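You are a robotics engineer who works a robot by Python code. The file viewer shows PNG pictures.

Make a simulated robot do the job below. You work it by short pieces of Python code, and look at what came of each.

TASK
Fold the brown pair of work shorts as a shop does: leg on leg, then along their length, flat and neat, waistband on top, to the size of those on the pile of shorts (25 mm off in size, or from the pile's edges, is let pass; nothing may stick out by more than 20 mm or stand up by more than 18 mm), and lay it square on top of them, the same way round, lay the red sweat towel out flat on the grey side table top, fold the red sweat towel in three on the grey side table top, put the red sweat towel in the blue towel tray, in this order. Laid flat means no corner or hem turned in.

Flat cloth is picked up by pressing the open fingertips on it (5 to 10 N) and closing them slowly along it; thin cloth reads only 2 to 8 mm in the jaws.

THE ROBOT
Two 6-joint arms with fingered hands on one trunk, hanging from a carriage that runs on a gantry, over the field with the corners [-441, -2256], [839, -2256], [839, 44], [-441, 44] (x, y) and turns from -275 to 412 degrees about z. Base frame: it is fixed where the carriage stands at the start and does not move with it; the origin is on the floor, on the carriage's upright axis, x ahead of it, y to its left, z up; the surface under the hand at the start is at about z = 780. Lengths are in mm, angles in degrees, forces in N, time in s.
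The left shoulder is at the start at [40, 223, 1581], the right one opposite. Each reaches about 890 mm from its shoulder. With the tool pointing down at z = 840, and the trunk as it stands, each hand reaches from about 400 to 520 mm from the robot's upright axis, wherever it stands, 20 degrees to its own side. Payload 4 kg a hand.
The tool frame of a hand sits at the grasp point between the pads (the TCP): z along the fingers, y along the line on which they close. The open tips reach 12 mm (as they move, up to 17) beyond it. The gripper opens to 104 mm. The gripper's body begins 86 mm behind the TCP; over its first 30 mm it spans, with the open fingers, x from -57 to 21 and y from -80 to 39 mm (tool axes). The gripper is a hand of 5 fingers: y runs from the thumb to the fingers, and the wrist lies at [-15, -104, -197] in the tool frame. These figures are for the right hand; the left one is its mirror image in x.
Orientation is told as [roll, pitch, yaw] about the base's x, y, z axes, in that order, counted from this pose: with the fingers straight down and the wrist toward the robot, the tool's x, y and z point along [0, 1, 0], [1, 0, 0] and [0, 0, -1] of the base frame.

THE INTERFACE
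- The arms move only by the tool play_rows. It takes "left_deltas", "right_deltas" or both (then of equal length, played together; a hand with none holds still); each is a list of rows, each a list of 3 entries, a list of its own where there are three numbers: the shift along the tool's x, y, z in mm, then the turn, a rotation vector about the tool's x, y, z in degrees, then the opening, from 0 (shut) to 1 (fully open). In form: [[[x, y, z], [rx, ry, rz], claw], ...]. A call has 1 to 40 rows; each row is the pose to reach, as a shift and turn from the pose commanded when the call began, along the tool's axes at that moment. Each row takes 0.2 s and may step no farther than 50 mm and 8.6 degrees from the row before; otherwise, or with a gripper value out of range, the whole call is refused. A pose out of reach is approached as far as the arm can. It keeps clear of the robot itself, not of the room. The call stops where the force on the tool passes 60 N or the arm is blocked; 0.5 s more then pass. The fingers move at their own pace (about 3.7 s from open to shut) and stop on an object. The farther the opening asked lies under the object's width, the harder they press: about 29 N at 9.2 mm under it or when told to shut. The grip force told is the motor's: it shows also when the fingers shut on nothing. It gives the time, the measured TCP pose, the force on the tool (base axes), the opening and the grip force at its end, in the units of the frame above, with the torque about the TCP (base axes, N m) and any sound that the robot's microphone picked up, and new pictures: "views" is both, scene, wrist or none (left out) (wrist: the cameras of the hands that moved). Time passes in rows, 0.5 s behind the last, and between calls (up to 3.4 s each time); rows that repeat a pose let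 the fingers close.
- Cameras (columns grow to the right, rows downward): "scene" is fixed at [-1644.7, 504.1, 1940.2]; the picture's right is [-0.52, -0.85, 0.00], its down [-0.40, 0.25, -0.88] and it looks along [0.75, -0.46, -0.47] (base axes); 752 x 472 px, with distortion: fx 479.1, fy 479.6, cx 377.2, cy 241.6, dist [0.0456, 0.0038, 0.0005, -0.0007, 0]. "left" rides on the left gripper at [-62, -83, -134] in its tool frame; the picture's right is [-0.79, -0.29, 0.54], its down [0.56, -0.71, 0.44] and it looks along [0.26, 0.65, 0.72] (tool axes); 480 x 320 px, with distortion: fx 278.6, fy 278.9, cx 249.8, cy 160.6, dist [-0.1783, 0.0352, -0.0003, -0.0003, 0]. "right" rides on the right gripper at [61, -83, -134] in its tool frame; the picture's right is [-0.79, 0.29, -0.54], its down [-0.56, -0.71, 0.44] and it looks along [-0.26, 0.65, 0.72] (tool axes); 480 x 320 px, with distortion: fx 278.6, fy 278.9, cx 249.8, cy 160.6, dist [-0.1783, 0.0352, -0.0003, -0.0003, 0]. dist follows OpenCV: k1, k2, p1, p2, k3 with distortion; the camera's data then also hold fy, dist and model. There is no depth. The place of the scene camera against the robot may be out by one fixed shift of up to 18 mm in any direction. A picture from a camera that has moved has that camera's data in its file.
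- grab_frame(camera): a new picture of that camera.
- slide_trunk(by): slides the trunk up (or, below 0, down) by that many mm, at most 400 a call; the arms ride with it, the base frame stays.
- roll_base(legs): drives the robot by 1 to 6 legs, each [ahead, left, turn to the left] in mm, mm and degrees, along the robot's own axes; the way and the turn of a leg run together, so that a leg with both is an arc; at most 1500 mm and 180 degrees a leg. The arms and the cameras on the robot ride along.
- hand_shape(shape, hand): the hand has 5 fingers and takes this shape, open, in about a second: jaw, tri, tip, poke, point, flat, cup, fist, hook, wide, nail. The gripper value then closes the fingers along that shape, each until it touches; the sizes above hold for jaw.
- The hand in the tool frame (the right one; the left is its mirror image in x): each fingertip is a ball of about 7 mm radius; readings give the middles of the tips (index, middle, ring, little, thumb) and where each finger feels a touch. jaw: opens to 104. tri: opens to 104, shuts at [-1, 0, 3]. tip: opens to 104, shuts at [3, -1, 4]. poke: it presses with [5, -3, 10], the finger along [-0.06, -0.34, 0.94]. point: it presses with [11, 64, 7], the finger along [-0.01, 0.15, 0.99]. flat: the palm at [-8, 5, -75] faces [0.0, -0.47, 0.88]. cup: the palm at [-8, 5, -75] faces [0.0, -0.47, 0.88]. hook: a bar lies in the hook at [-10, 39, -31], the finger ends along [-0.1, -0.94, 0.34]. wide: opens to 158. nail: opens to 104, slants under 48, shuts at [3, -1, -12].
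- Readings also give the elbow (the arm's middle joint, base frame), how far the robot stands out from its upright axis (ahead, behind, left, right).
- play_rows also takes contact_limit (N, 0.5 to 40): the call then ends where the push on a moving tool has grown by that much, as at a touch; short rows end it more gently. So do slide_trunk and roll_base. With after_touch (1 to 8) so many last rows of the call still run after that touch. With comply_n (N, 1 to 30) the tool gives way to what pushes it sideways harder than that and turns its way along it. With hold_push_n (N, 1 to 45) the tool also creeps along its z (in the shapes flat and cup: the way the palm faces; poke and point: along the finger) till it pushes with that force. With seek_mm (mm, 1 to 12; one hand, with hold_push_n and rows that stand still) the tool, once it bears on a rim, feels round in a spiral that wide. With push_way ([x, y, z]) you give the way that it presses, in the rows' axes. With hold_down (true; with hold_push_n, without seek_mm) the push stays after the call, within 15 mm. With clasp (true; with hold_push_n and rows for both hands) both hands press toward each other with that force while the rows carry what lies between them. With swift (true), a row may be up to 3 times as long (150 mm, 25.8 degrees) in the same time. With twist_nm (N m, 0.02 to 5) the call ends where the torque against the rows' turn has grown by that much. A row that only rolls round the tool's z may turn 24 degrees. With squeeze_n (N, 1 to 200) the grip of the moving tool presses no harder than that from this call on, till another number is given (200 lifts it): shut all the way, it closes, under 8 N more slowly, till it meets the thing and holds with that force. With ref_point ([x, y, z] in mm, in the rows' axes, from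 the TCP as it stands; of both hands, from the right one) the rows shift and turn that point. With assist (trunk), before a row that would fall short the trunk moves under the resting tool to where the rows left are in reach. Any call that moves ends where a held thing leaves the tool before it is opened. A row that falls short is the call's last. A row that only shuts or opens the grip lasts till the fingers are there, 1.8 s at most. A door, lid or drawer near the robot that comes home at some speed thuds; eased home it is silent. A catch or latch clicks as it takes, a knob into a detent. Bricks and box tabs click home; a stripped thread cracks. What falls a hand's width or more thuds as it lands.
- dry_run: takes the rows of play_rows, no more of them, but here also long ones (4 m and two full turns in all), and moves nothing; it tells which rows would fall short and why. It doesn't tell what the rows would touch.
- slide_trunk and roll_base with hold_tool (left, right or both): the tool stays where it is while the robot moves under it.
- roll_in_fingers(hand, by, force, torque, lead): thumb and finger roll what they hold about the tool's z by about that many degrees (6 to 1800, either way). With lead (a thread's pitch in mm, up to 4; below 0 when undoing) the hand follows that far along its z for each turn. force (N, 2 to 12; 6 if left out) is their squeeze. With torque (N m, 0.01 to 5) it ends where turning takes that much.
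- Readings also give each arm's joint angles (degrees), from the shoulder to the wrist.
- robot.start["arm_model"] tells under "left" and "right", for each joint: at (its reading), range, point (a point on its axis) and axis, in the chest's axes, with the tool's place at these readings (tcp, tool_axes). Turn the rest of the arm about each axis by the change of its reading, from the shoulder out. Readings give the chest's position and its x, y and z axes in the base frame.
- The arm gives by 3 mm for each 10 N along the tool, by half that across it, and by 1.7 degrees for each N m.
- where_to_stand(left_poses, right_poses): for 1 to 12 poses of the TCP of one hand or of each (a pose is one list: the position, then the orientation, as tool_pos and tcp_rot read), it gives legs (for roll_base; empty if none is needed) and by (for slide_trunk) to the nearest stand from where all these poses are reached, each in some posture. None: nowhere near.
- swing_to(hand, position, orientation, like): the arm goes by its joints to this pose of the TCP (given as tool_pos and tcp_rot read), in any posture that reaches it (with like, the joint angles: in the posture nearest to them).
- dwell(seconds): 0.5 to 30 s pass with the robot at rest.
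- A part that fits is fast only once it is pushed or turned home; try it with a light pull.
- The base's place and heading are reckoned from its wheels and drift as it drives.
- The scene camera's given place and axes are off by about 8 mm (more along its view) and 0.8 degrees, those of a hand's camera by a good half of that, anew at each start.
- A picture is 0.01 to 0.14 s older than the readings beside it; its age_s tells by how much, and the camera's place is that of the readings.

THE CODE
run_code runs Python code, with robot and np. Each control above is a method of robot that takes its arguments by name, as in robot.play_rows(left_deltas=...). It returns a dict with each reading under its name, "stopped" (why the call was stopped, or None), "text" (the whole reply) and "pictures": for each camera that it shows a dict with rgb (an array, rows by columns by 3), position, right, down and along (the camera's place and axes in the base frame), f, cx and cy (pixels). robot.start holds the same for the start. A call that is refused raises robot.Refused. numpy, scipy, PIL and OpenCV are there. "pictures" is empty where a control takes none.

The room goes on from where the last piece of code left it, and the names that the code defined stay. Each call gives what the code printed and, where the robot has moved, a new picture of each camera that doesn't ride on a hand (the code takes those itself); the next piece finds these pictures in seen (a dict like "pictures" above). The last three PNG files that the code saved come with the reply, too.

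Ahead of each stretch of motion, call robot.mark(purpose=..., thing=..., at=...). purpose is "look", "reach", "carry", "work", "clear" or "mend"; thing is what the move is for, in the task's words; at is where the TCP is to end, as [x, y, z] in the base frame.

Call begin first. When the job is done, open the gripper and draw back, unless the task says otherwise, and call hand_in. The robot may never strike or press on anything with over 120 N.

Request:
begin()

```text
The code runs in /workdir/runs/start0.
t: 0.0
left_tool_pos: [308.3, 327.8, 1025.5]
left_tcp_rot: [0.0, 0.0, 0.0]
left_contact_force: [0.0, 0.0, 0.0]
left_wrist_torque: [0.0, 0.0, 0.0]
left_grip_width: 103.6
left_grasp_force: 0.1
left_shape: jaw
left_fingertips: [[-10.3, 58.1, 3.7], [9.9, 58.6, 3.8], [30.9, 58.9, 0.8], [55.3, 54.4, -18.4], [-0.1, -59.4, 2.5]]
left_joint angles: [-31.1, 14.1, 0.0, 115.6, 7.1, -47.2, 8.2]
left_elbow: [-106.0, 307.0, 1280.0]
right_tool_pos: [621.1, -1.8, 1028.7]
right_tcp_rot: [0.0, 0.0, 0.0]
right_contact_force: [0.0, 0.0, 0.0]
right_wrist_torque: [0.0, 0.0, 0.0]
right_grip_width: 103.6
right_grasp_force: 0.0
right_shape: jaw
right_fingertips: [[12.1, 57.2, 3.6], [-10.0, 58.6, 3.8], [-31.6, 58.6, -0.2], [-54.7, 54.8, -18.2], [-0.5, -59.5, 2.4]]
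right_joint angles: [29.9, -15.0, 0.0, 50.9, 158.9, 45.5, -166.8]
right_elbow: [232.0, -134.0, 1308.0]
trunk travel left (down, up): [-754.0, 46.0]
robot x, y, heading: [-3.7, 1.9, 0.1]
stands out: [700.0, 170.0, 390.0, 290.0]
chest position: [0.0, 0.0, 1581.0]
chest axes: [[1.0, 0.0, 0.0], [0.0, 1.0, 0.0], [0.0, 0.0, 1.0]]
at 0 s; pictures: scene
```

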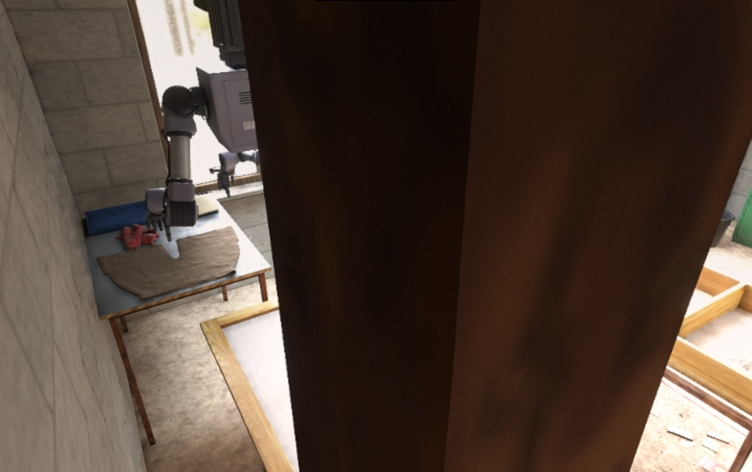

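```python
import numpy as np, cv2
from PIL import Image
print(robot.start.keys())
for k,v in robot.start.items():
    if k not in('pictures','text'): print(k,v)
s=robot.start['pictures']['scene']
print({k:v for k,v in s.items() if k!='rgb'})
im=Image.fromarray(s['rgb']).crop((60,140,320,360)).resize((1300,1100),Image.LANCZOS); im.save('s.png')
for c in('left','right'):
    r=robot.grab_frame(camera=c)
    p=r['pictures'][c]
    print({k:v for k,v in p.items() if k!='rgb'})
    Image.fromarray(p['rgb']).resize((960,640),Image.LANCZOS).save(c+'.png')
```

```text
dict_keys(['stopped', 'text', 't', 'left_tool_pos', 'left_tcp_rot', 'left_contact_force', 'left_wrist_torque', 'left_grip_width', 'left_grasp_force', 'left_shape', 'left_fingertips', 'left_joint angles', 'left_elbow', 'right_tool_pos', 'right_tcp_rot', 'right_contact_force', 'right_wrist_torque', 'right_grip_width', 'right_grasp_force', 'right_shape', 'right_fingertips', 'right_joint angles', 'right_elbow', 'trunk travel left (down, up)', 'robot x, y, heading', 'stands out', 'chest position', 'chest axes', 'pictures', 'arm_model'])
stopped None
t 0.0
left_tool_pos [308.3, 327.8, 1025.5]
left_tcp_rot [0.0, 0.0, 0.0]
left_contact_force [0.0, 0.0, 0.0]
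left_wrist_torque [0.0, 0.0, 0.0]
left_grip_width 103.6
left_grasp_force 0.1
left_shape jaw
left_fingertips [[-10.3, 58.1, 3.7], [9.9, 58.6, 3.8], [30.9, 58.9, 0.8], [55.3, 54.4, -18.4], [-0.1, -59.4, 2.5]]
left_joint angles [-31.1, 14.1, 0.0, 115.6, 7.1, -47.2, 8.2]
left_elbow [-106.0, 307.0, 1280.0]
right_tool_pos [621.1, -1.8, 1028.7]
right_tcp_rot [0.0, 0.0, 0.0]
right_contact_force [0.0, 0.0, 0.0]
right_wrist_torque [0.0, 0.0, 0.0]
right_grip_width 103.6
right_grasp_force 0.0
right_shape jaw
right_fingertips [[12.1, 57.2, 3.6], [-10.0, 58.6, 3.8], [-31.6, 58.6, -0.2], [-54.7, 54.8, -18.2], [-0.5, -59.5, 2.4]]
right_joint angles [29.9, -15.0, 0.0, 50.9, 158.9, 45.5, -166.8]
right_elbow [232.0, -134.0, 1308.0]
trunk travel left (down, up) [-754.0, 46.0]
robot x, y, heading [-3.7, 1.9, 0.1]
stands out [700.0, 170.0, 390.0, 290.0]
chest position [0.0, 0.0, 1581.0]
chest axes [[1.0, 0.0, 0.0], [0.0, 1.0, 0.0], [0.0, 0.0, 1.0]]
arm_model {'left': {'at': [-31.08, 14.08, 0.0, 115.63, 7.1, -47.15, 8.24], 'range': [[-66.0, 170.0], [-23.0, 147.0], [0.0, 0.0], [2.0, 144.0], [-164.0, 164.0], [-115.0, 115.0], [-172.0, 172.0]], 'point': [[40.0, 152.3, 0.0], [40.0, 223.0, 0.0], [-11.7, 248.1, -85.7], [-106.4, 306.7, -301.5], [-11.1, 302.9, -341.4], [203.8, 342.8, -358.3], [236.9, 342.8, -402.2]], 'axis': [[0.0, -1.0, 0.0], [0.8565, 0.0, -0.5162], [0.0, 0.0, 0.0], [-0.1256, -0.97, -0.2084], [-0.9888, 0.1052, 0.106], [-0.1146, -0.9896, -0.0865], [-0.6022, -0.0001, 0.7984]], 'slides': [False, False, False, False, False, False, False], 'tcp': [308.3, 327.8, -555.5], 'tool_axes': [[0.0001, 1.0, 0.0002], [1.0, -0.0001, 0.0004], [0.0004, 0.0002, -1.0]]}, 'right': {'at': [29.85, -14.96, 0.0, 50.88, 158.95, 45.46, -166.78], 'range': [[-66.0, 170.0], [-23.0, 147.0], [0.0, 0.0], [2.0, 144.0],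 [-164.0, 164.0], [-115.0, 115.0], [-172.0, 172.0]], 'point': [[40.0, -152.4, 0.0], [40.0, -223.0, 0.0], [89.6, -196.3, -86.5], [231.7, -134.2, -273.3], [323.0, -112.0, -316.5], [516.6, -16.9, -355.1], [549.7, -16.9, -399.0]], 'axis': [[0.0, -1.0, 0.0], [-0.8673, 0.0, -0.4977], [0.0, 0.0, 0.0], [0.1285, -0.9661, -0.2239], [0.9763, 0.1629, -0.1426], [-0.1825, 0.9736, -0.1374], [0.6018, 0.0001, -0.7986]], 'slides': [False, False, False, False, False, False, False], 'tcp': [621.0, -1.8, -552.3], 'tool_axes': [[0.0002, 1.0, 0.0003], [1.0, -0.0002, 0.0], [0.0, 0.0003, -1.0]]}}
{'position': array([-1644.7,   504.1,  1940.2]), 'right': array([-0.5227, -0.8525,  0.    ]), 'down': array([-0.4008,  0.2458, -0.8826]), 'along': array([ 0.7524, -0.4614, -0.4701]), 'f': 479.1, 'cx': 377.2, 'cy': 241.6, 'fy': 479.6, 'dist': array([ 0.0456,  0.0038,  0.0005, -0.0007,  0.    ]), 'model': 'radial', 'age_s': 0.073}
{'position': array([ 223.8,  264.3, 1158.7]), 'right': array([-0.2897, -0.7886, -0.5423]), 'down': array([-0.7056,  0.5588, -0.4358]), 'along': array([ 0.6468,  0.2564, -0.7183]), 'f': 278.6, 'cx': 249.8, 'cy': 160.6, 'fy': 278.9, 'dist': array([-0.1783,  0.0352, -0.0003, -0.0003,  0.    ]), 'model': 'radial', 'age_s': 0.039}
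{'position': array([ 539.4,   60.4, 1162.5]), 'right': array([ 0.288 , -0.7889,  0.5429]), 'down': array([-0.7069, -0.5575, -0.4352]), 'along': array([ 0.646 , -0.2585, -0.7183]), 'f': 278.6, 'cx': 249.8, 'cy': 160.6, 'fy': 278.9, 'dist': array([-0.1783,  0.0352, -0.0003, -0.0003,  0.    ]), 'model': 'radial', 'age_s': 0.047}
at 0 s; pictures: s.png, left.png, right.png
```

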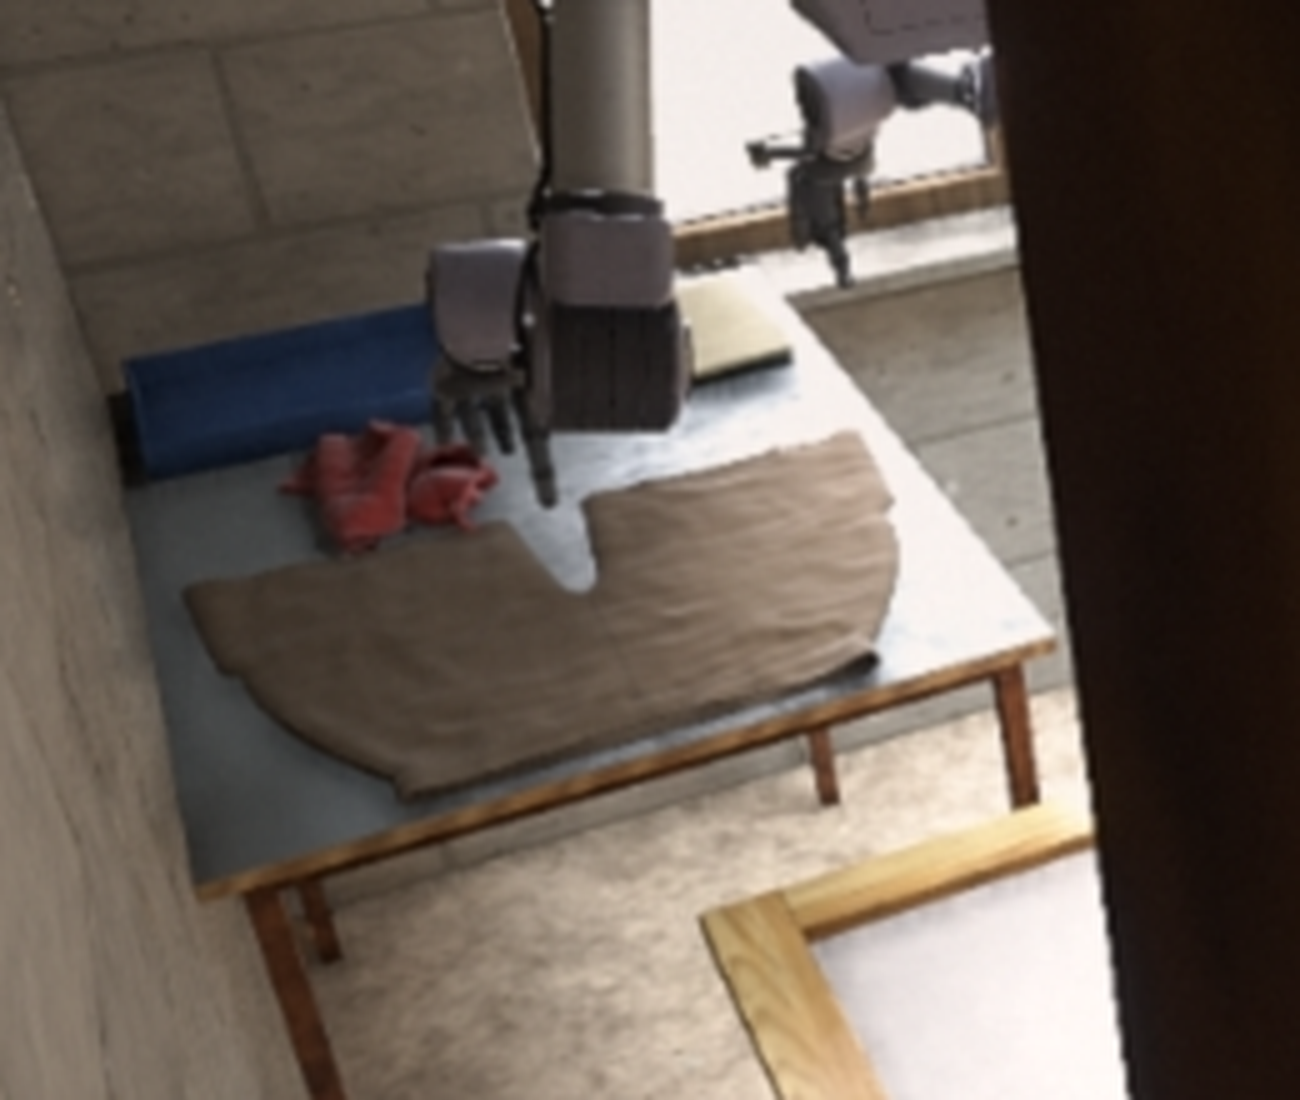

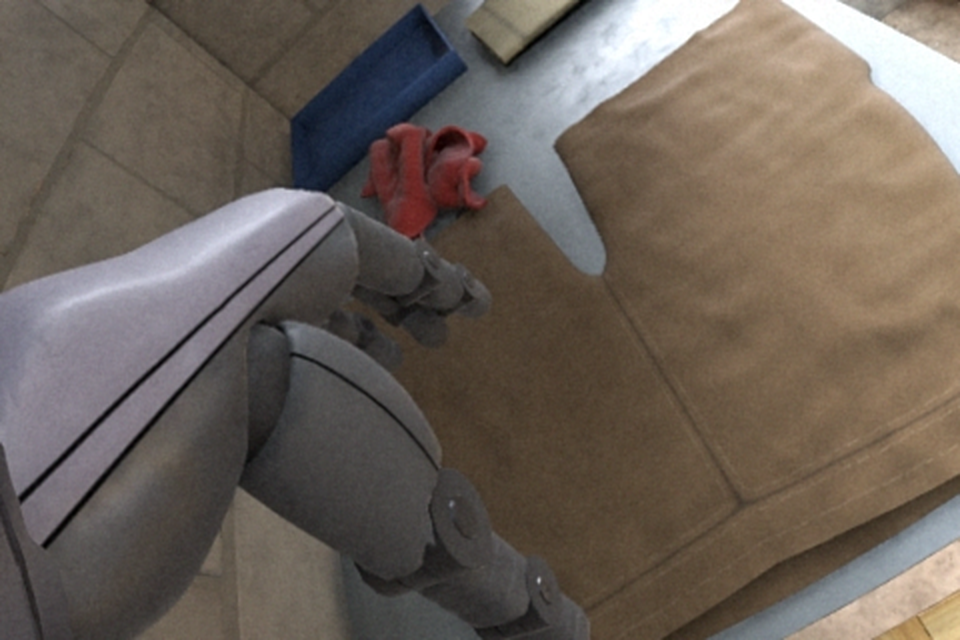

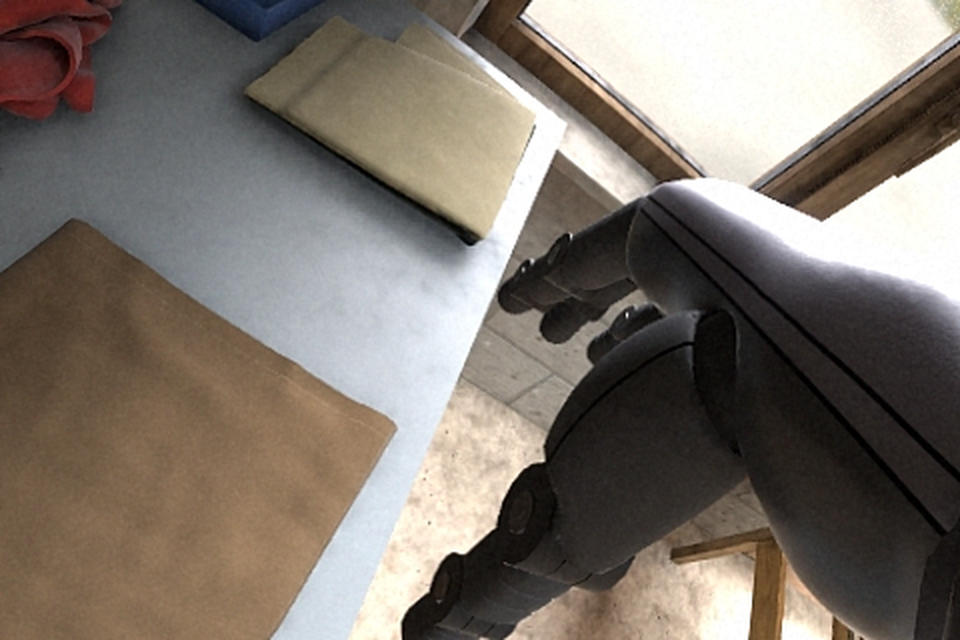

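```python
from scipy.spatial.transform import Rotation as Rot
from PIL import ImageDraw
def camR(p): return np.array([p['right'],p['down'],p['along']],float)
def Kof(p): return np.array([[p['f'],0,p['cx']],[0,p.get('fy',p['f']),p['cy']],[0,0,1.]])
def proj(p,X):
    X=np.atleast_2d(np.array(X,float)); c=(X-np.array(p['position']))@camR(p).T
    x=c[:,0]/c[:,2]; y=c[:,1]/c[:,2]; k1,k2,p1,p2,k3=p['dist']; r2=x*x+y*y
    d=1+k1*r2+k2*r2*r2+k3*r2**3
    xd=x*d+2*p1*x*y+p2*(r2+2*x*x); yd=y*d+p1*(r2+2*y*y)+2*p2*x*y
    uv=np.stack([p['f']*xd+p['cx'],p.get('fy',p['f'])*yd+p['cy']],1)
    uv[(c[:,2]<=0)|(r2>2.6)]=-1e4
    return uv
def ray(p,u,v):
    n=cv2.undistortPointsIter(np.array([[[u,v]]],float),Kof(p),np.array(p['dist'],float),None,None,(3,100,1e-9))[0,0]
    d=camR(p).T@np.array([n[0],n[1],1]); return d/np.linalg.norm(d)
def unproj(p,u,v,z=780):
    d=ray(p,u,v); o=np.array(p['position']); return o+d*(z-o[2])/d[2]
def tri(obs):
    A=np.zeros((3,3));b=np.zeros(3)
    for p,u,v in obs:
        d=ray(p,u,v);M=np.eye(3)-np.outer(d,d);A+=M;b+=M@np.array(p['position'])
    X=np.linalg.solve(A,b)
    return X,[np.round(proj(p,X)[0]-[u,v],1) for p,u,v in obs]
def ortho(p,z=780,xr=(100,1200),yr=(-200,900),s=1.0,grid=True,gain=1.0,step=100):
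    # picture up = +x, picture left = +y
    xs=np.arange(xr[1],xr[0],-1/s); ys=np.arange(yr[1],yr[0],-1/s)
    X,Y=np.meshgrid(xs,ys,indexing='ij')
    uv=proj(p,np.stack([X.ravel(),Y.ravel(),np.full(X.size,z)],1)).astype(np.float32)
    im=cv2.remap(p['rgb'],uv[:,0].reshape(X.shape),uv[:,1].reshape(X.shape),cv2.INTER_CUBIC)
    if gain!=1: im=(255*(im/255.)**(1/gain)).astype(np.uint8)
    im=Image.fromarray(im)
    if grid:
        d=ImageDraw.Draw(im,'RGBA')
        for x in range(int(np.ceil(xr[0]/step)*step),int(xr[1])+1,step):
            r=(xr[1]-x)*s; d.line([(0,r),(im.width,r)],fill=(0,255,255,90)); d.text((2,r+1),str(x),fill=(255,255,0,255))
        for y in range(int(np.ceil(yr[0]/step)*step),int(yr[1])+1,step):
            c=(yr[1]-y)*s; d.line([(c,0),(c,im.height)],fill=(0,255,255,90)); d.text((c+2,2),str(y),fill=(255,255,0,255))
    return im
def grab(c): return robot.grab_frame(camera=c)['pictures'][c]
P0={c:grab(c) for c in('scene','left','right')}
for c in P0: ortho(P0[c],gain=1.3).save('o_'+c+'.png')
```

```text
at 0 s; pictures: o_scene.png, o_left.png, o_right.png
```

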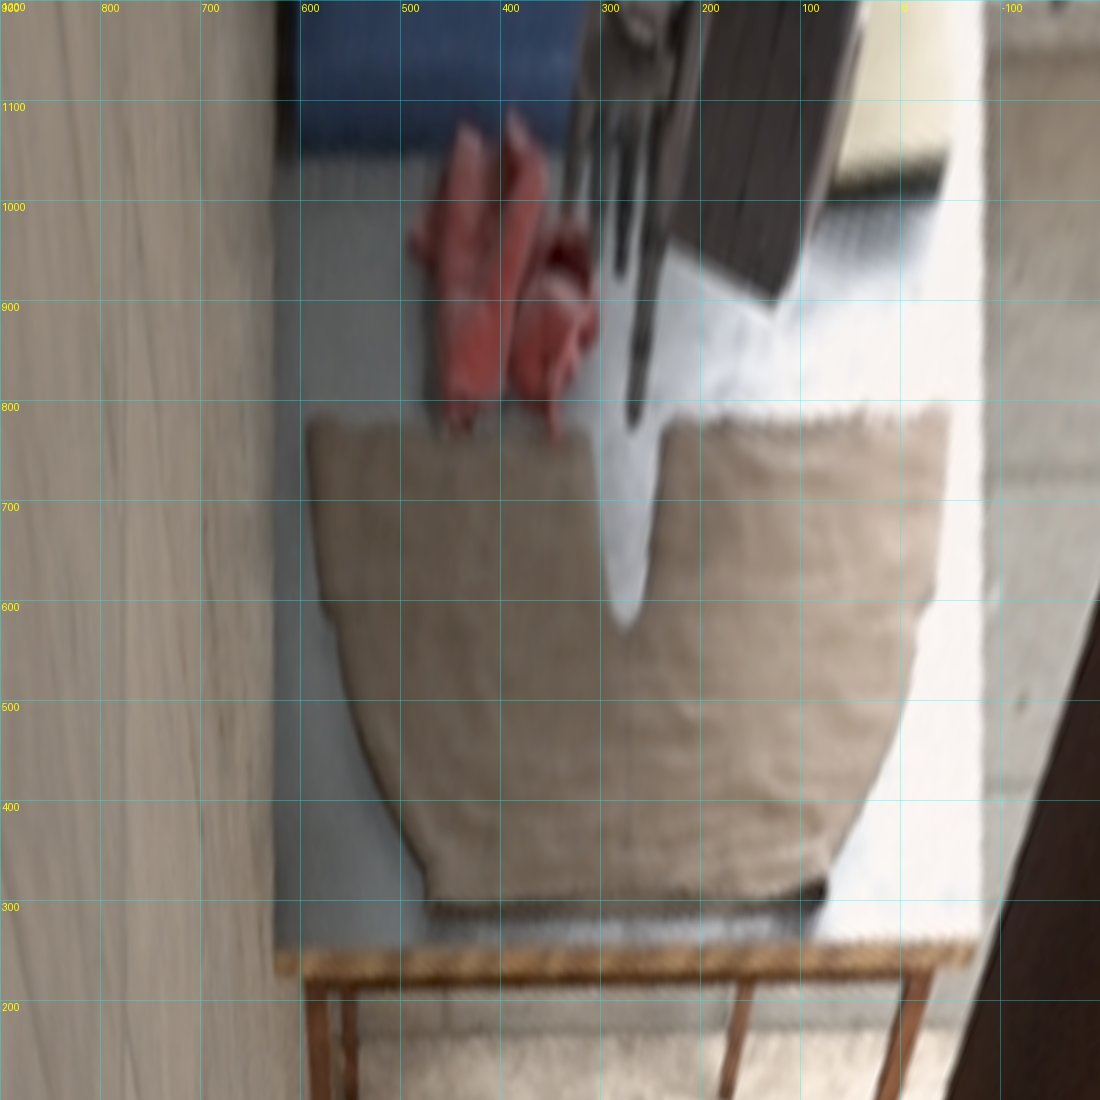

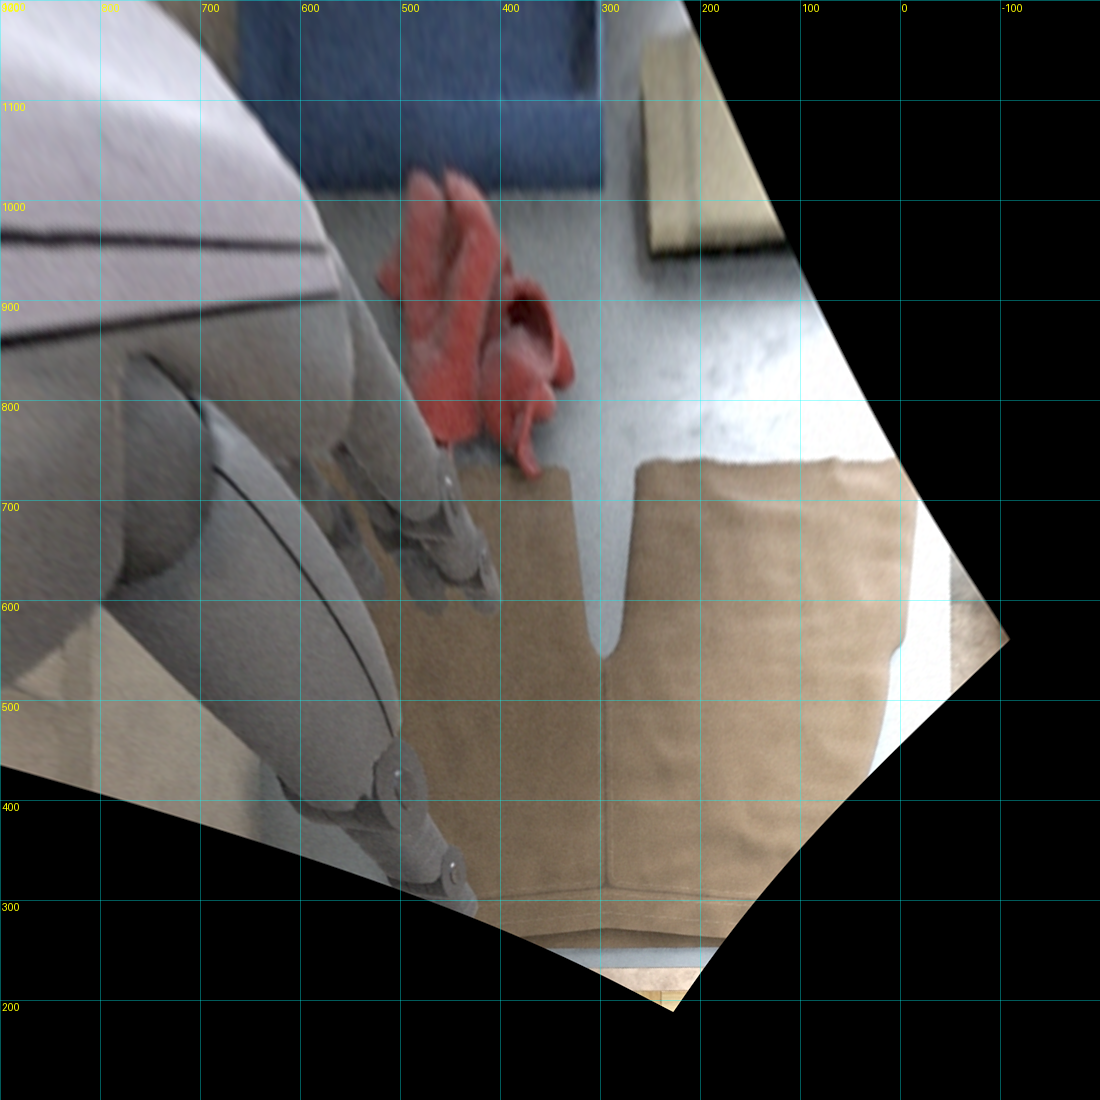

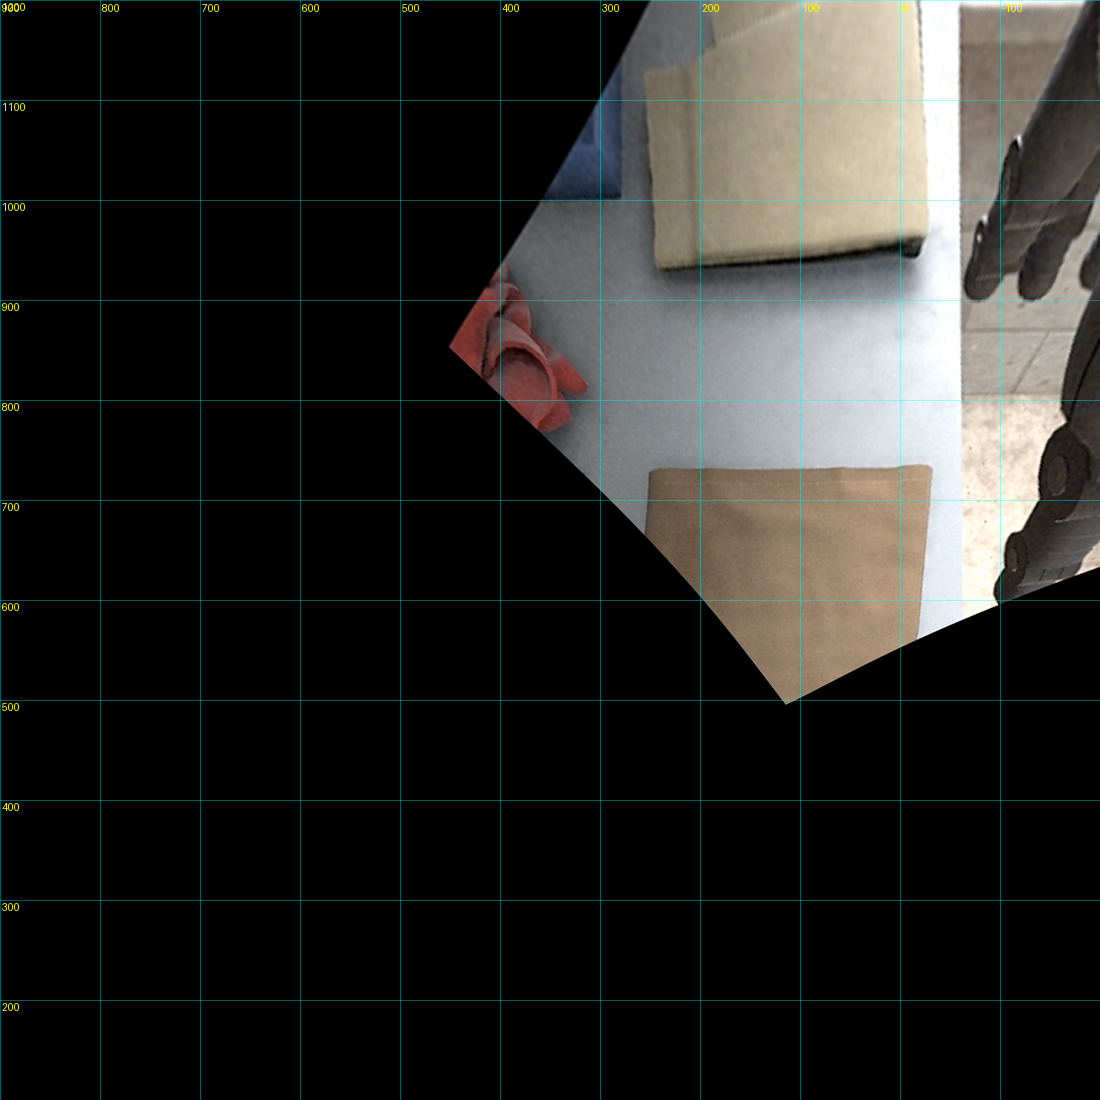

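```python
def grabavg(c,n=6):
    ps=[grab(c) for _ in range(n)]
    p=dict(ps[-1]); p['rgb']=np.mean([q['rgb'].astype(float) for q in ps],0).round().astype(np.uint8); return p
def zoom(p,box,s=4,gain=1.0,step=20):
    a=p['rgb']
    if gain!=1: a=(255*(a/255.)**(1/gain)).astype(np.uint8)
    im=Image.fromarray(a).crop(box).resize((int((box[2]-box[0])*s),int((box[3]-box[1])*s)),Image.BICUBIC)
    d=ImageDraw.Draw(im,'RGBA')
    if step:
      for u in range(int(np.ceil(box[0]/step)*step),box[2],step):
        c=(u+.5-box[0])*s; d.line([(c,0),(c,8)],fill=(0,255,255,255)); d.text((c+2,8),str(u),fill=(255,255,0,255))
        for v in range(int(np.ceil(box[1]/step)*step),box[3],step):
            r=(v+.5-box[1])*s; d.ellipse([c-1,r-1,c+1,r+1],fill=(0,255,255,200))
      for v in range(int(np.ceil(box[1]/step)*step),box[3],step):
        r=(v+.5-box[1])*s; d.line([(0,r),(8,r)],fill=(0,255,255,255)); d.text((10,r-5),str(v),fill=(255,255,0,255))
    return im
P0={c:grabavg(c) for c in('scene','left','right')}
print(robot.grab_frame(camera='left')['t'] if 't' in robot.grab_frame(camera='left') else None)
zoom(P0['right'],(80,0,310,140),6).save('a.png')
zoom(P0['left'],(130,0,330,150),6,1.4).save('b.png')
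zoom(P0['scene'],(60,0,320,472),2.5,1.4).save('c.png')
```

```text
None
at 0 s; pictures: a.png, b.png, c.png
```

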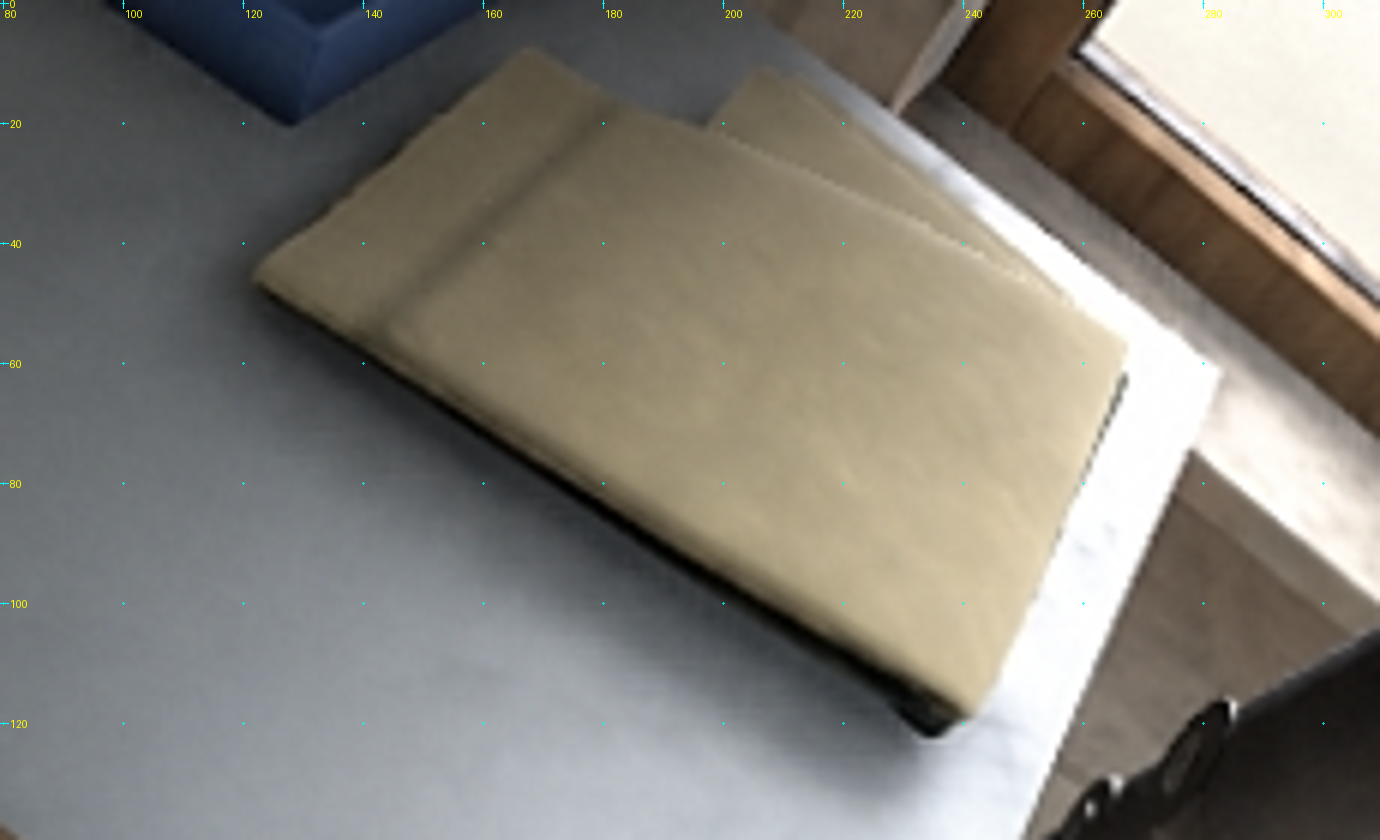

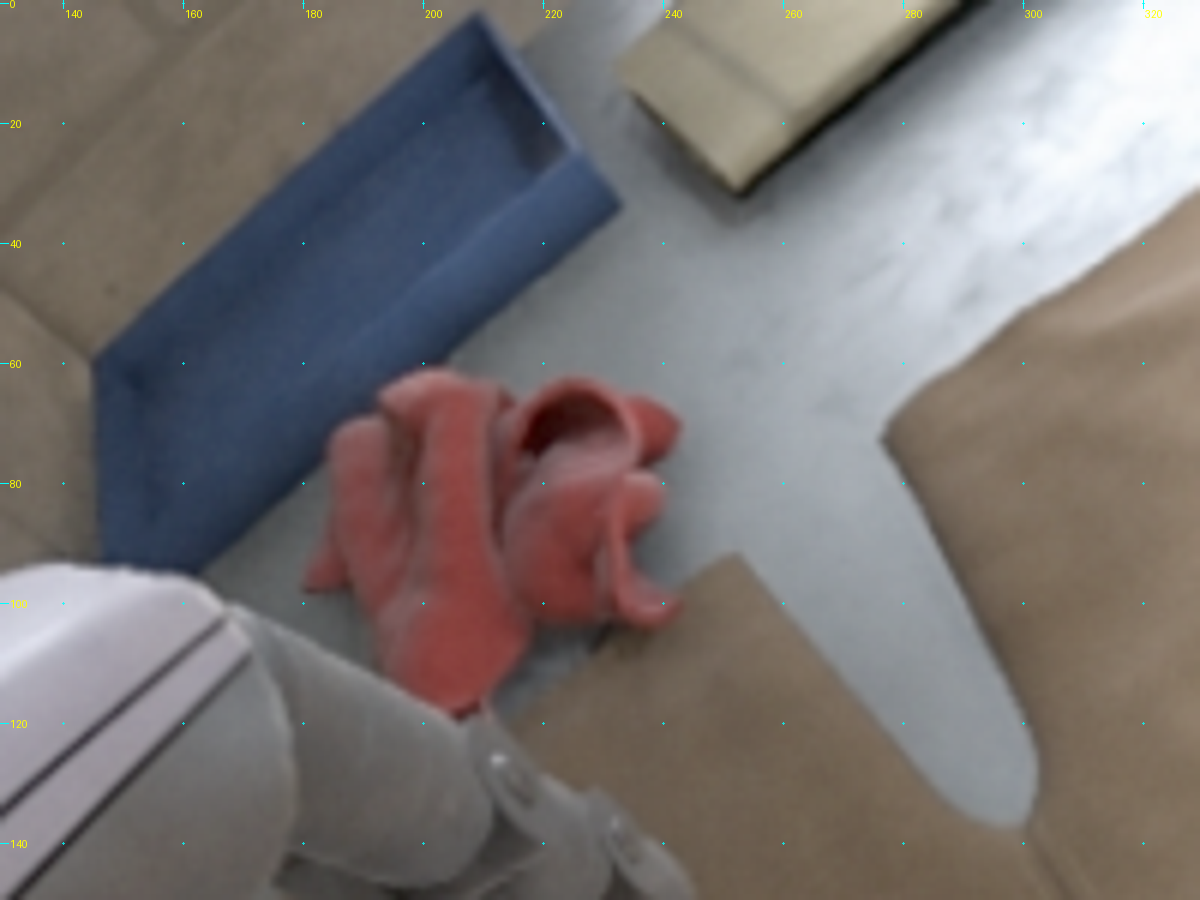

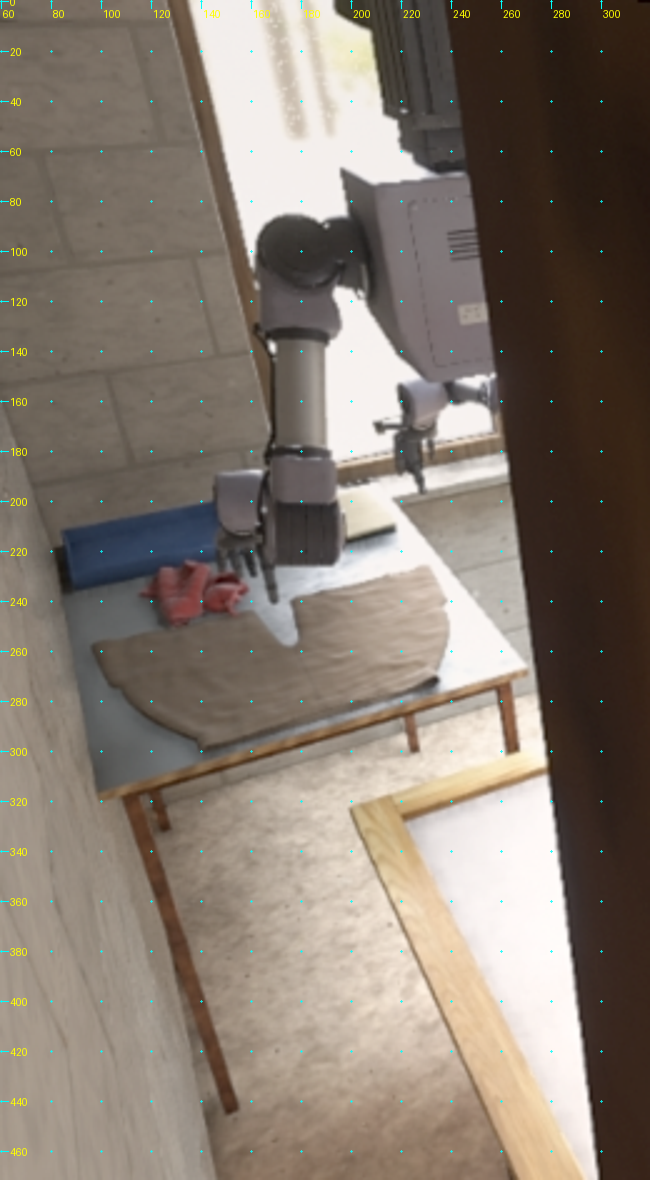

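```python
np.set_printoptions(precision=1,suppress=True,linewidth=160)
L,Rr,S=P0['left'],P0['right'],P0['scene']
print('pile near-left',tri([(L,252,31),(Rr,121.5,45.5)]))
print('pile far-left wb',tri([(L,232,11),(Rr,167,7.5)]))
print('tray corner bottom',tri([(L,233,33.5),(Rr,128,20.5)]))
print('tray corner top',tri([(L,226,24.5),(Rr,132,5)]))
print('hem inner R',tri([(L,276.5,72.5),(Rr,38,109)]))
print('wall floor',[unproj(S,u,v,0) for u,v in[(146,470),(122,390),(100,322)]])
print('back wall floor',[unproj(S,u,v,0) for u,v in[(130,327),(200,306),(268,286)]])
print('table corners',[unproj(S,u,v,780) for u,v in[(98,316),(270,267),(81,219),(209,194)]])
print('table far corner R',unproj(Rr,282.5,61.5))
for z in(780,790,800,810):
    print(z,[unproj(Rr,u,v,z)[:2] for u,v in[(121.5,45.5),(167,7.5),(267,57),(242,119),(207,10.5)]])
print('pile bottom',unproj(Rr,235,122.5))
print('tray L top',[unproj(L,u,v,820) for u,v in[(226,24.5),(209,1),(145,59)]])
print('trunk bottom',[unproj(S,u,v,z) for u,v,z in[(228,152,1300),(228,152,1250),(228,152,1350)]])
ortho(Rr,z=800,xr=(850,1300),yr=(-100,350),s=2,step=50).save('a.png')
ortho(L,z=820,xr=(900,1300),yr=(200,750),s=2,step=50,gain=1.5).save('b.png')
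```

```text
pile near-left (array([933.1, 246.1, 785.6]), [array([1.9, 0.4]), array([-0.4, -2.9])])
pile far-left wb (array([1117.5,  255.5,  789.9]), [array([1.5, 0.5]), array([-0. , -2.2])])
tray corner bottom (array([1025.2,  293. ,  769.2]), [array([2.3, 0.6]), array([-0.3, -3.4])])
tray corner top (array([1023.3,  293.5,  808. ]), [array([1.7, 0.5]), array([-0.1, -2.6])])
hem inner R (array([739.9, 259.7, 768.6]), [array([2.6, 0.3]), array([-1.1, -3.8])])
wall floor [array([143.9, 626.1,   0. ]), array([731.4, 659.2,  -0. ]), array([1456.3,  704.8,    0. ])]
back wall floor [array([1298.2,  551.2,    0. ]), array([1296.5,  121.6,    0. ]), array([1289.8, -358. ,    0. ])]
table corners [array([256.5, 627.2, 780. ]), array([259.1, -75.7, 780. ]), array([1297.8,  624.6,  780. ]), array([1306.4,  -66.5,  780. ])]
table far corner R [1265.6  -55.9  780. ]
780 [array([933.1, 243.6]), array([1125.4,  255.9]), array([1228.9,  -10.5]), array([965. , -27.1]), array([1226.7,  189.6])]
790 [array([922.8, 238.8]), array([1110.1,  250.8]), array([1210.9,   -8.6]), array([953.9, -24.8]), array([1208.7,  186.2])]
800 [array([912.5, 234.1]), array([1094.7,  245.7]), array([1192.9,   -6.8]), array([942.8, -22.5]), array([1190.7,  182.9])]
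810 [array([902.2, 229.3]), array([1079.4,  240.6]), array([1174.8,   -4.9]), array([931.7, -20.2]), array([1172.8,  179.5])]
pile bottom [944.2 -17.5 780. ]
tray L top [array([1006.4,  295.6,  820. ]), array([1261.8,  299.3,  820. ]), array([1263.2,  621.2,  820. ])]
trunk bottom [array([ 422.3,   -4.6, 1300. ]), array([ 583.8,  -44.3, 1250. ]), array([ 260.9,   35.1, 1350. ])]
at 0 s; pictures: a.png, b.png
```

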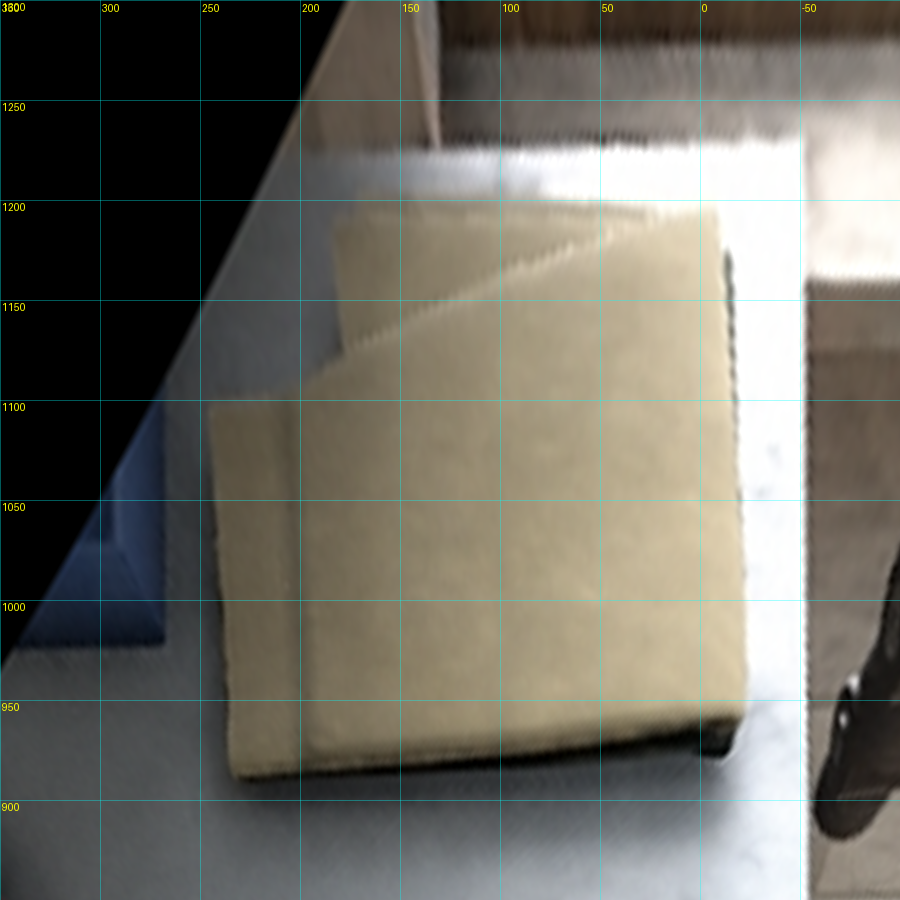

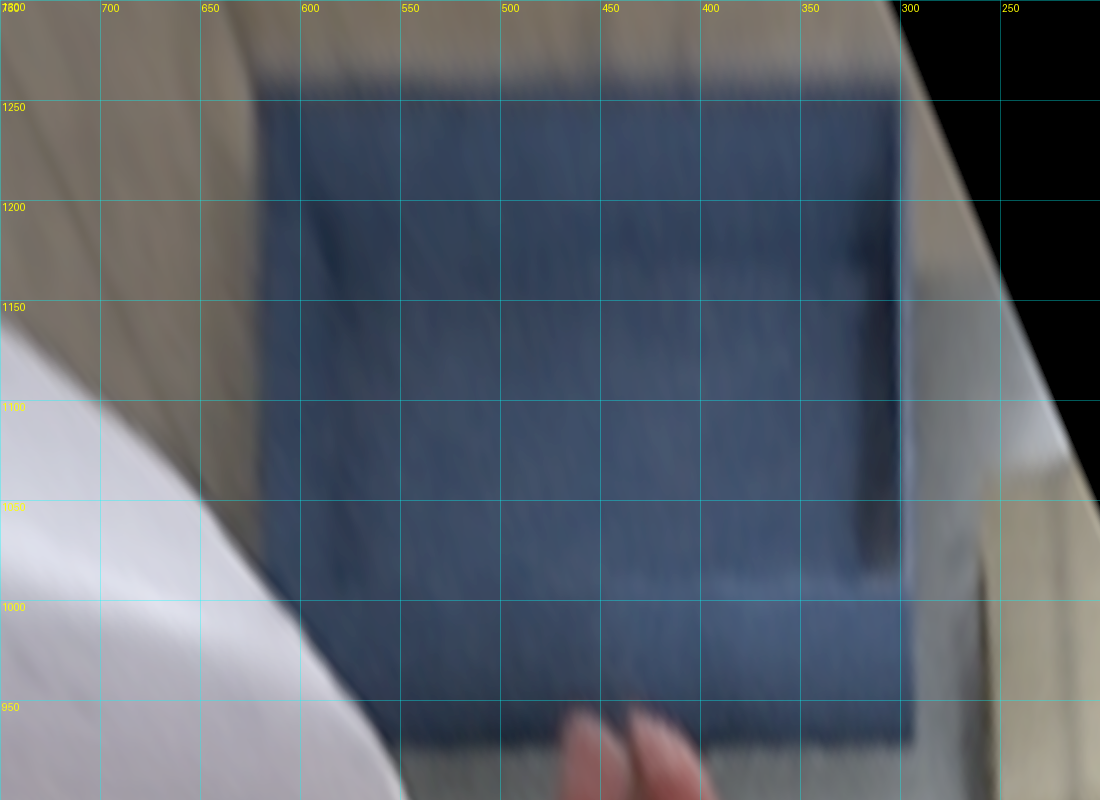

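```python
AM=robot.start['arm_model']
R0=np.array([[0,1,0],[1,0,0],[0,0,-1.]]).T
def rpy2R(o): return Rot.from_euler('xyz',o,degrees=True).as_matrix()@R0
def R2rpy(R): return Rot.from_matrix(R@R0.T).as_euler('xyz',degrees=True)
JI=[0,1,3,4,5,6]
def _rot(a,t):
    K=np.array([[0,-a[2],a[1]],[a[2],0,-a[0]],[-a[1],a[0],0]]); return np.eye(3)+np.sin(t)*K+(1-np.cos(t))*K@K
def fk(h,q,full=False):
    m=AM[h]; R=np.eye(3); t=np.zeros(3); ax=[];pt=[]
    for j,i in enumerate(JI):
        a=np.array(m['axis'][i]); a=a/np.linalg.norm(a); p=np.array(m['point'][i])
        ax.append(R@a); pt.append(R@p+t)
        r=_rot(a,np.radians(q[j]-m['at'][i])); t=t+R@(p-r@p); R=R@r
    P=R@np.array(m['tcp'])+t; T=R@np.array(m['tool_axes']).T
    return (P,T,np.array(ax),np.array(pt)) if full else (P,T)
LIM={h:np.array([AM[h]['range'][i] for i in JI]) for h in AM}
def ik(h,P,T,q0,it=60):
    q=np.array(q0,float)
    for _ in range(it):
        p,t,ax,pt=fk(h,q,True)
        e=np.r_[P-p,200*Rot.from_matrix(T@t.T).as_rotvec()]
        if np.linalg.norm(e)<0.2: break
        J=np.vstack([np.cross(ax,p-pt).T,200*ax.T])
        dq=np.degrees(J.T@np.linalg.solve(J@J.T+25*np.eye(6),e)); m=np.abs(dq).max()
        if m>15: dq*=15/m
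        q=np.clip(q+dq,LIM[h][:,0],LIM[h][:,1])
    return q,np.linalg.norm(e)
def Rz(d): return _rot(np.array([0,0,1.]),np.radians(d))
def ikw(h,P,T,base,q0):
    # base=(x,y,heading,chest z)
    Rb=Rz(base[2]); return ik(h,Rb.T@(np.array(P,float)-[base[0],base[1],base[3]]),Rb.T@T,q0)
def margin(h,q): return np.minimum(q-LIM[h][:,0],LIM[h][:,1]-q).min()
Q0={h:np.array(AM[h]['at'])[JI] for h in AM}
# reach map for the left arm, tool down at z=790, several chest heights and yaws
for cz in(1581,1450,1350):
  for yaw in(0,-45,-90,45):
    print('chest',cz,'yaw',yaw)
    for x in range(700,99,-100):
        s=''
        for y in range(500,-201,-100):
            q,e=ikw('left',[x,y,790],rpy2R([0,0,yaw]),(0,0,0,cz),Q0['left'])
            s+=('%4d'%margin('left',q)) if e<1 else '   .'
        print(x,s)
```

```text
chest 1581 yaw 0
700    .   .   .   .   .   .   .   .
600    .   .   .   .   .   .   .   .
500    .   .   .   .   .   .   .   .
400    .   .  26   .   9   .   .   .
300    .  38  26   .  17   8   .   .
200   25  40  26   .   .   7   .   .
100   17  26  30   .  12   .   .   .
chest 1581 yaw -45
700    .   .   .   .   .   .   .   .
600    .   .   .   .   .   .   .   .
500    .   .   .   .   .   .   .   .
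400    .   .   .  21  16   .   .   .
300    .   .  36  25  14   4   .   .
200    .  41  37  25  13   3   .   .
100    .  45  37  27  14   3   .   .
chest 1581 yaw -90
700    .   .   .   .   .   .   .   .
600    .   .   .   .   .   .   .   .
500    .   .   .   .   .   .   .   .
400    .   .   .   .   .   .   .   .
300    .   .   .  26  16   .   .   .
200    .   .  37  27  15   5   .   .
100    .  26  38  27  15   4   .   .
chest 1581 yaw 45
700    .   .   .   .   .   .   .   .
600    .   .   .   .   .   .   .   .
500    .   .   .   .   .   .   .   .
400    .   .   5   .   .   .   .   .
300    .  29  23  14   7   .   .   .
200    .  30  24  14   6   .   .   .
100    .   6  20  16   7   .   .   .
chest 1450 yaw 0
700    .   .   .   .   .   .   .   .
600    .   .  22  16   .   .   .   .
500   39  37  26  15   5   .   .   .
400   51  40  27  13   1   .   .   .
300   43  40  27  11   .   .   .   .
200   26  25  25  10   .   .   .   .
100   13  13  13  10   .   .   .   .
chest 1450 yaw -45
700    .   .   .   .   .   .   .   .
600    .   .   .   .   .   .   .   .
500    .  30  34  23  12   2   .   .
400   39  49  37  24  10   .   .   .
300   56  48  41  24   7   .   .   .
200   37  31  30  24   6   .   .   .
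100   23  16  16  17   6   .   .   .
chest 1450 yaw -90
700    .   .   .   .   .   .   .   .
600    .   .   .   .   .   .   .   .
500    .   .   .   .  17   .   .   .
400    .  33  32  26  14   4   .   .
300   31  34  34  27  12   .   .   .
200   38  43  40  28  10   .   .   .
100   36  28  26  27   9   .   .   .
chest 1450 yaw 45
700    .   .   .   .   .   .   .   .
600    .   .   .   .   .   .   .   .
500   35  29  19  10   2   .   .   .
400   41  30  18   7   .   .   .   .
300   45  32  18   5   .   .   .   .
200   29  28  18   4   .   .   .   .
100   16  15  15   7   .   .   .   .
chest 1350 yaw 0
700    .   .   .   .   .   .   .   .
600   37  37  26  14   4   .   .   .
500   53  41  27  12   .   .   .   .
400   50  42  28   9   .   .   .   .
300   28  31  27   5   .   .   .   .
200    .  12  17   3   .   .   .   .
100    .   .   1   2   .   .   .   .
chest 1350 yaw -45
700    .   .   .   .   .   .   .   .
600    .   .  34  23  12   3   .   .
500   46  48  37  23   9   .   .   .
400   55  50  41  24   5   .   .   .
300   38  36  28  24   0   .   .   .
200   14  12  19  16   .   .   .   .
100    .   .   1   7   .   .   .   .
chest 1350 yaw -90
700    .   .   .   .   .   .   .   .
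600    .   .   .   .   .   .   .   .
500    .  25  22  23  14   4   .   .
400   20  22  21  18  12   .   .   .
300   30  33  28  19   8   .   .   .
200   34  30  25  21   4   .   .   .
100    9   6  13  14   1   .   .   .
chest 1350 yaw 45
700    .   .   .   .   .   .   .   .
600   35  29  19   9   1   .   .   .
500   42  30  17   5   .   .   .   .
400   48  33  16   0   .   .   .   .
300   35  35  14   .   .   .   .   .
200   15  19  13   .   .   .   .   .
100    .   3   5   .   .   .   .   .
at 0 s; pictures: none, as the robot has not moved
```

```python
QN={'left':Q0['left'].copy(),'right':Q0['left'].copy()}
for h,P,o,b in[('right',[440,-215,1060],[0,0,0],(0,0,0,1581)),('left',[380,220,1060],[0,0,0],(0,0,0,1581)),
   ('right',[715,590,790],[0,0,90],(500,30,90,1450)),('left',[280,470,790],[0,0,90],(500,30,90,1450)),
   ('right',[715,293,1050],[0,0,90],(500,30,90,1450)),('left',[280,293,930],[0,0,90],(500,30,90,1450)),
   ('right',[715,400,1030],[0,0,90],(500,30,90,1450)),('left',[280,350,920],[0,0,90],(500,30,90,1450)),
   ('right',[715,293,1050],[0,-20,90],(500,-380,90,1450)),('left',[280,293,930],[0,-20,90],(500,-380,90,1450)),
   ('right',[715,-10,810],[0,-35,90],(500,-380,90,1450)),('left',[280,110,810],[0,-35,90],(500,-380,90,1450))]:
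    q,e=ikw(h,P,rpy2R(o),b,QN[h]); print(h,P,o,q,round(e,1),round(margin(h,q)))
print(rpy2R([0,-35,90])[:,2])
# wall corner: vertical line seen in scene and left
for u,v in[(15,0),(50,120),(80,212)]:
    d=ray(S,u,v); o=S['position']; print('scene', o+d*(1295-o[0])/d[0])
for u,v in[(75,2),(100,22),(125,42),(145,59)]:
    d=ray(L,u,v); o=L['position']; print('left', o+d*(1290-o[0])/d[0])
zoom(S,(0,0,200,472),2.5,1.6).save('a.png'); zoom(L,(0,0,240,320),3.5,1.6).save('b.png')
```

```text
right [440, -215, 1060] [0, 0, 0] [ -7.  -11.1 106.   -9.  -61.7  -3.4] 0.0 12
left [380, 220, 1060] [0, 0, 0] [-16.9 -12.  114.9  -8.1 -60.6  -5.8] 0.1 11
right [715, 590, 790] [0, 0, 90] [ 19.   -5.4  46.7 -10.7 -29.    7.7] 0.1 18
left [280, 470, 790] [0, 0, 90] [ -3.8  -6.5  76.2  -8.4 -35.6   2.6] 0.0 17
right [715, 293, 1050] [0, 0, 90] [-32.1 -23.  144.  -10.6 -77.2 -25.3] 42.9 0
left [280, 293, 930] [0, 0, 90] [-37.3 -15.9 127.7  -5.4 -52.9 -12.1] 0.1 7
right [715, 400, 1030] [0, 0, 90] [-13.7 -19.5 131.7 -12.4 -79.5 -13.1] 0.1 3
left [280, 350, 920] [0, 0, 90] [-27.2 -13.5 120.4  -7.1 -55.8  -8.2] 0.1 9
right [715, 293, 1050] [0, -20, 90] [ 22.9  -7.6  82.   -8.5 -47.9   1.4] 0.1 15
left [280, 293, 930] [0, -20, 90] [ 23.1  -5.4  58.7 -10.6 -25.1   6.6] 0.0 18
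right [715, -10, 810] [0, -35, 90] [-22.   -7.1  76.1  -1.6  17.8  -5.5] 0.0 16
left [280, 110, 810] [0, -35, 90] [ -4.2  -5.6  63.6   6.   12.8 -11.2] 0.0 17
[ 0.   0.6 -0.8]
scene [1295.   592.3 1848.7]
scene [1295.   615.8 1324. ]
scene [1295.   618.8  822.2]
left [1290.   636.4 1129.7]
left [1290.   633.6 1024.4]
left [1290.   630.3  911.5]
left [1290.   630.4  811.3]
at 0 s; pictures: a.png, b.png
```

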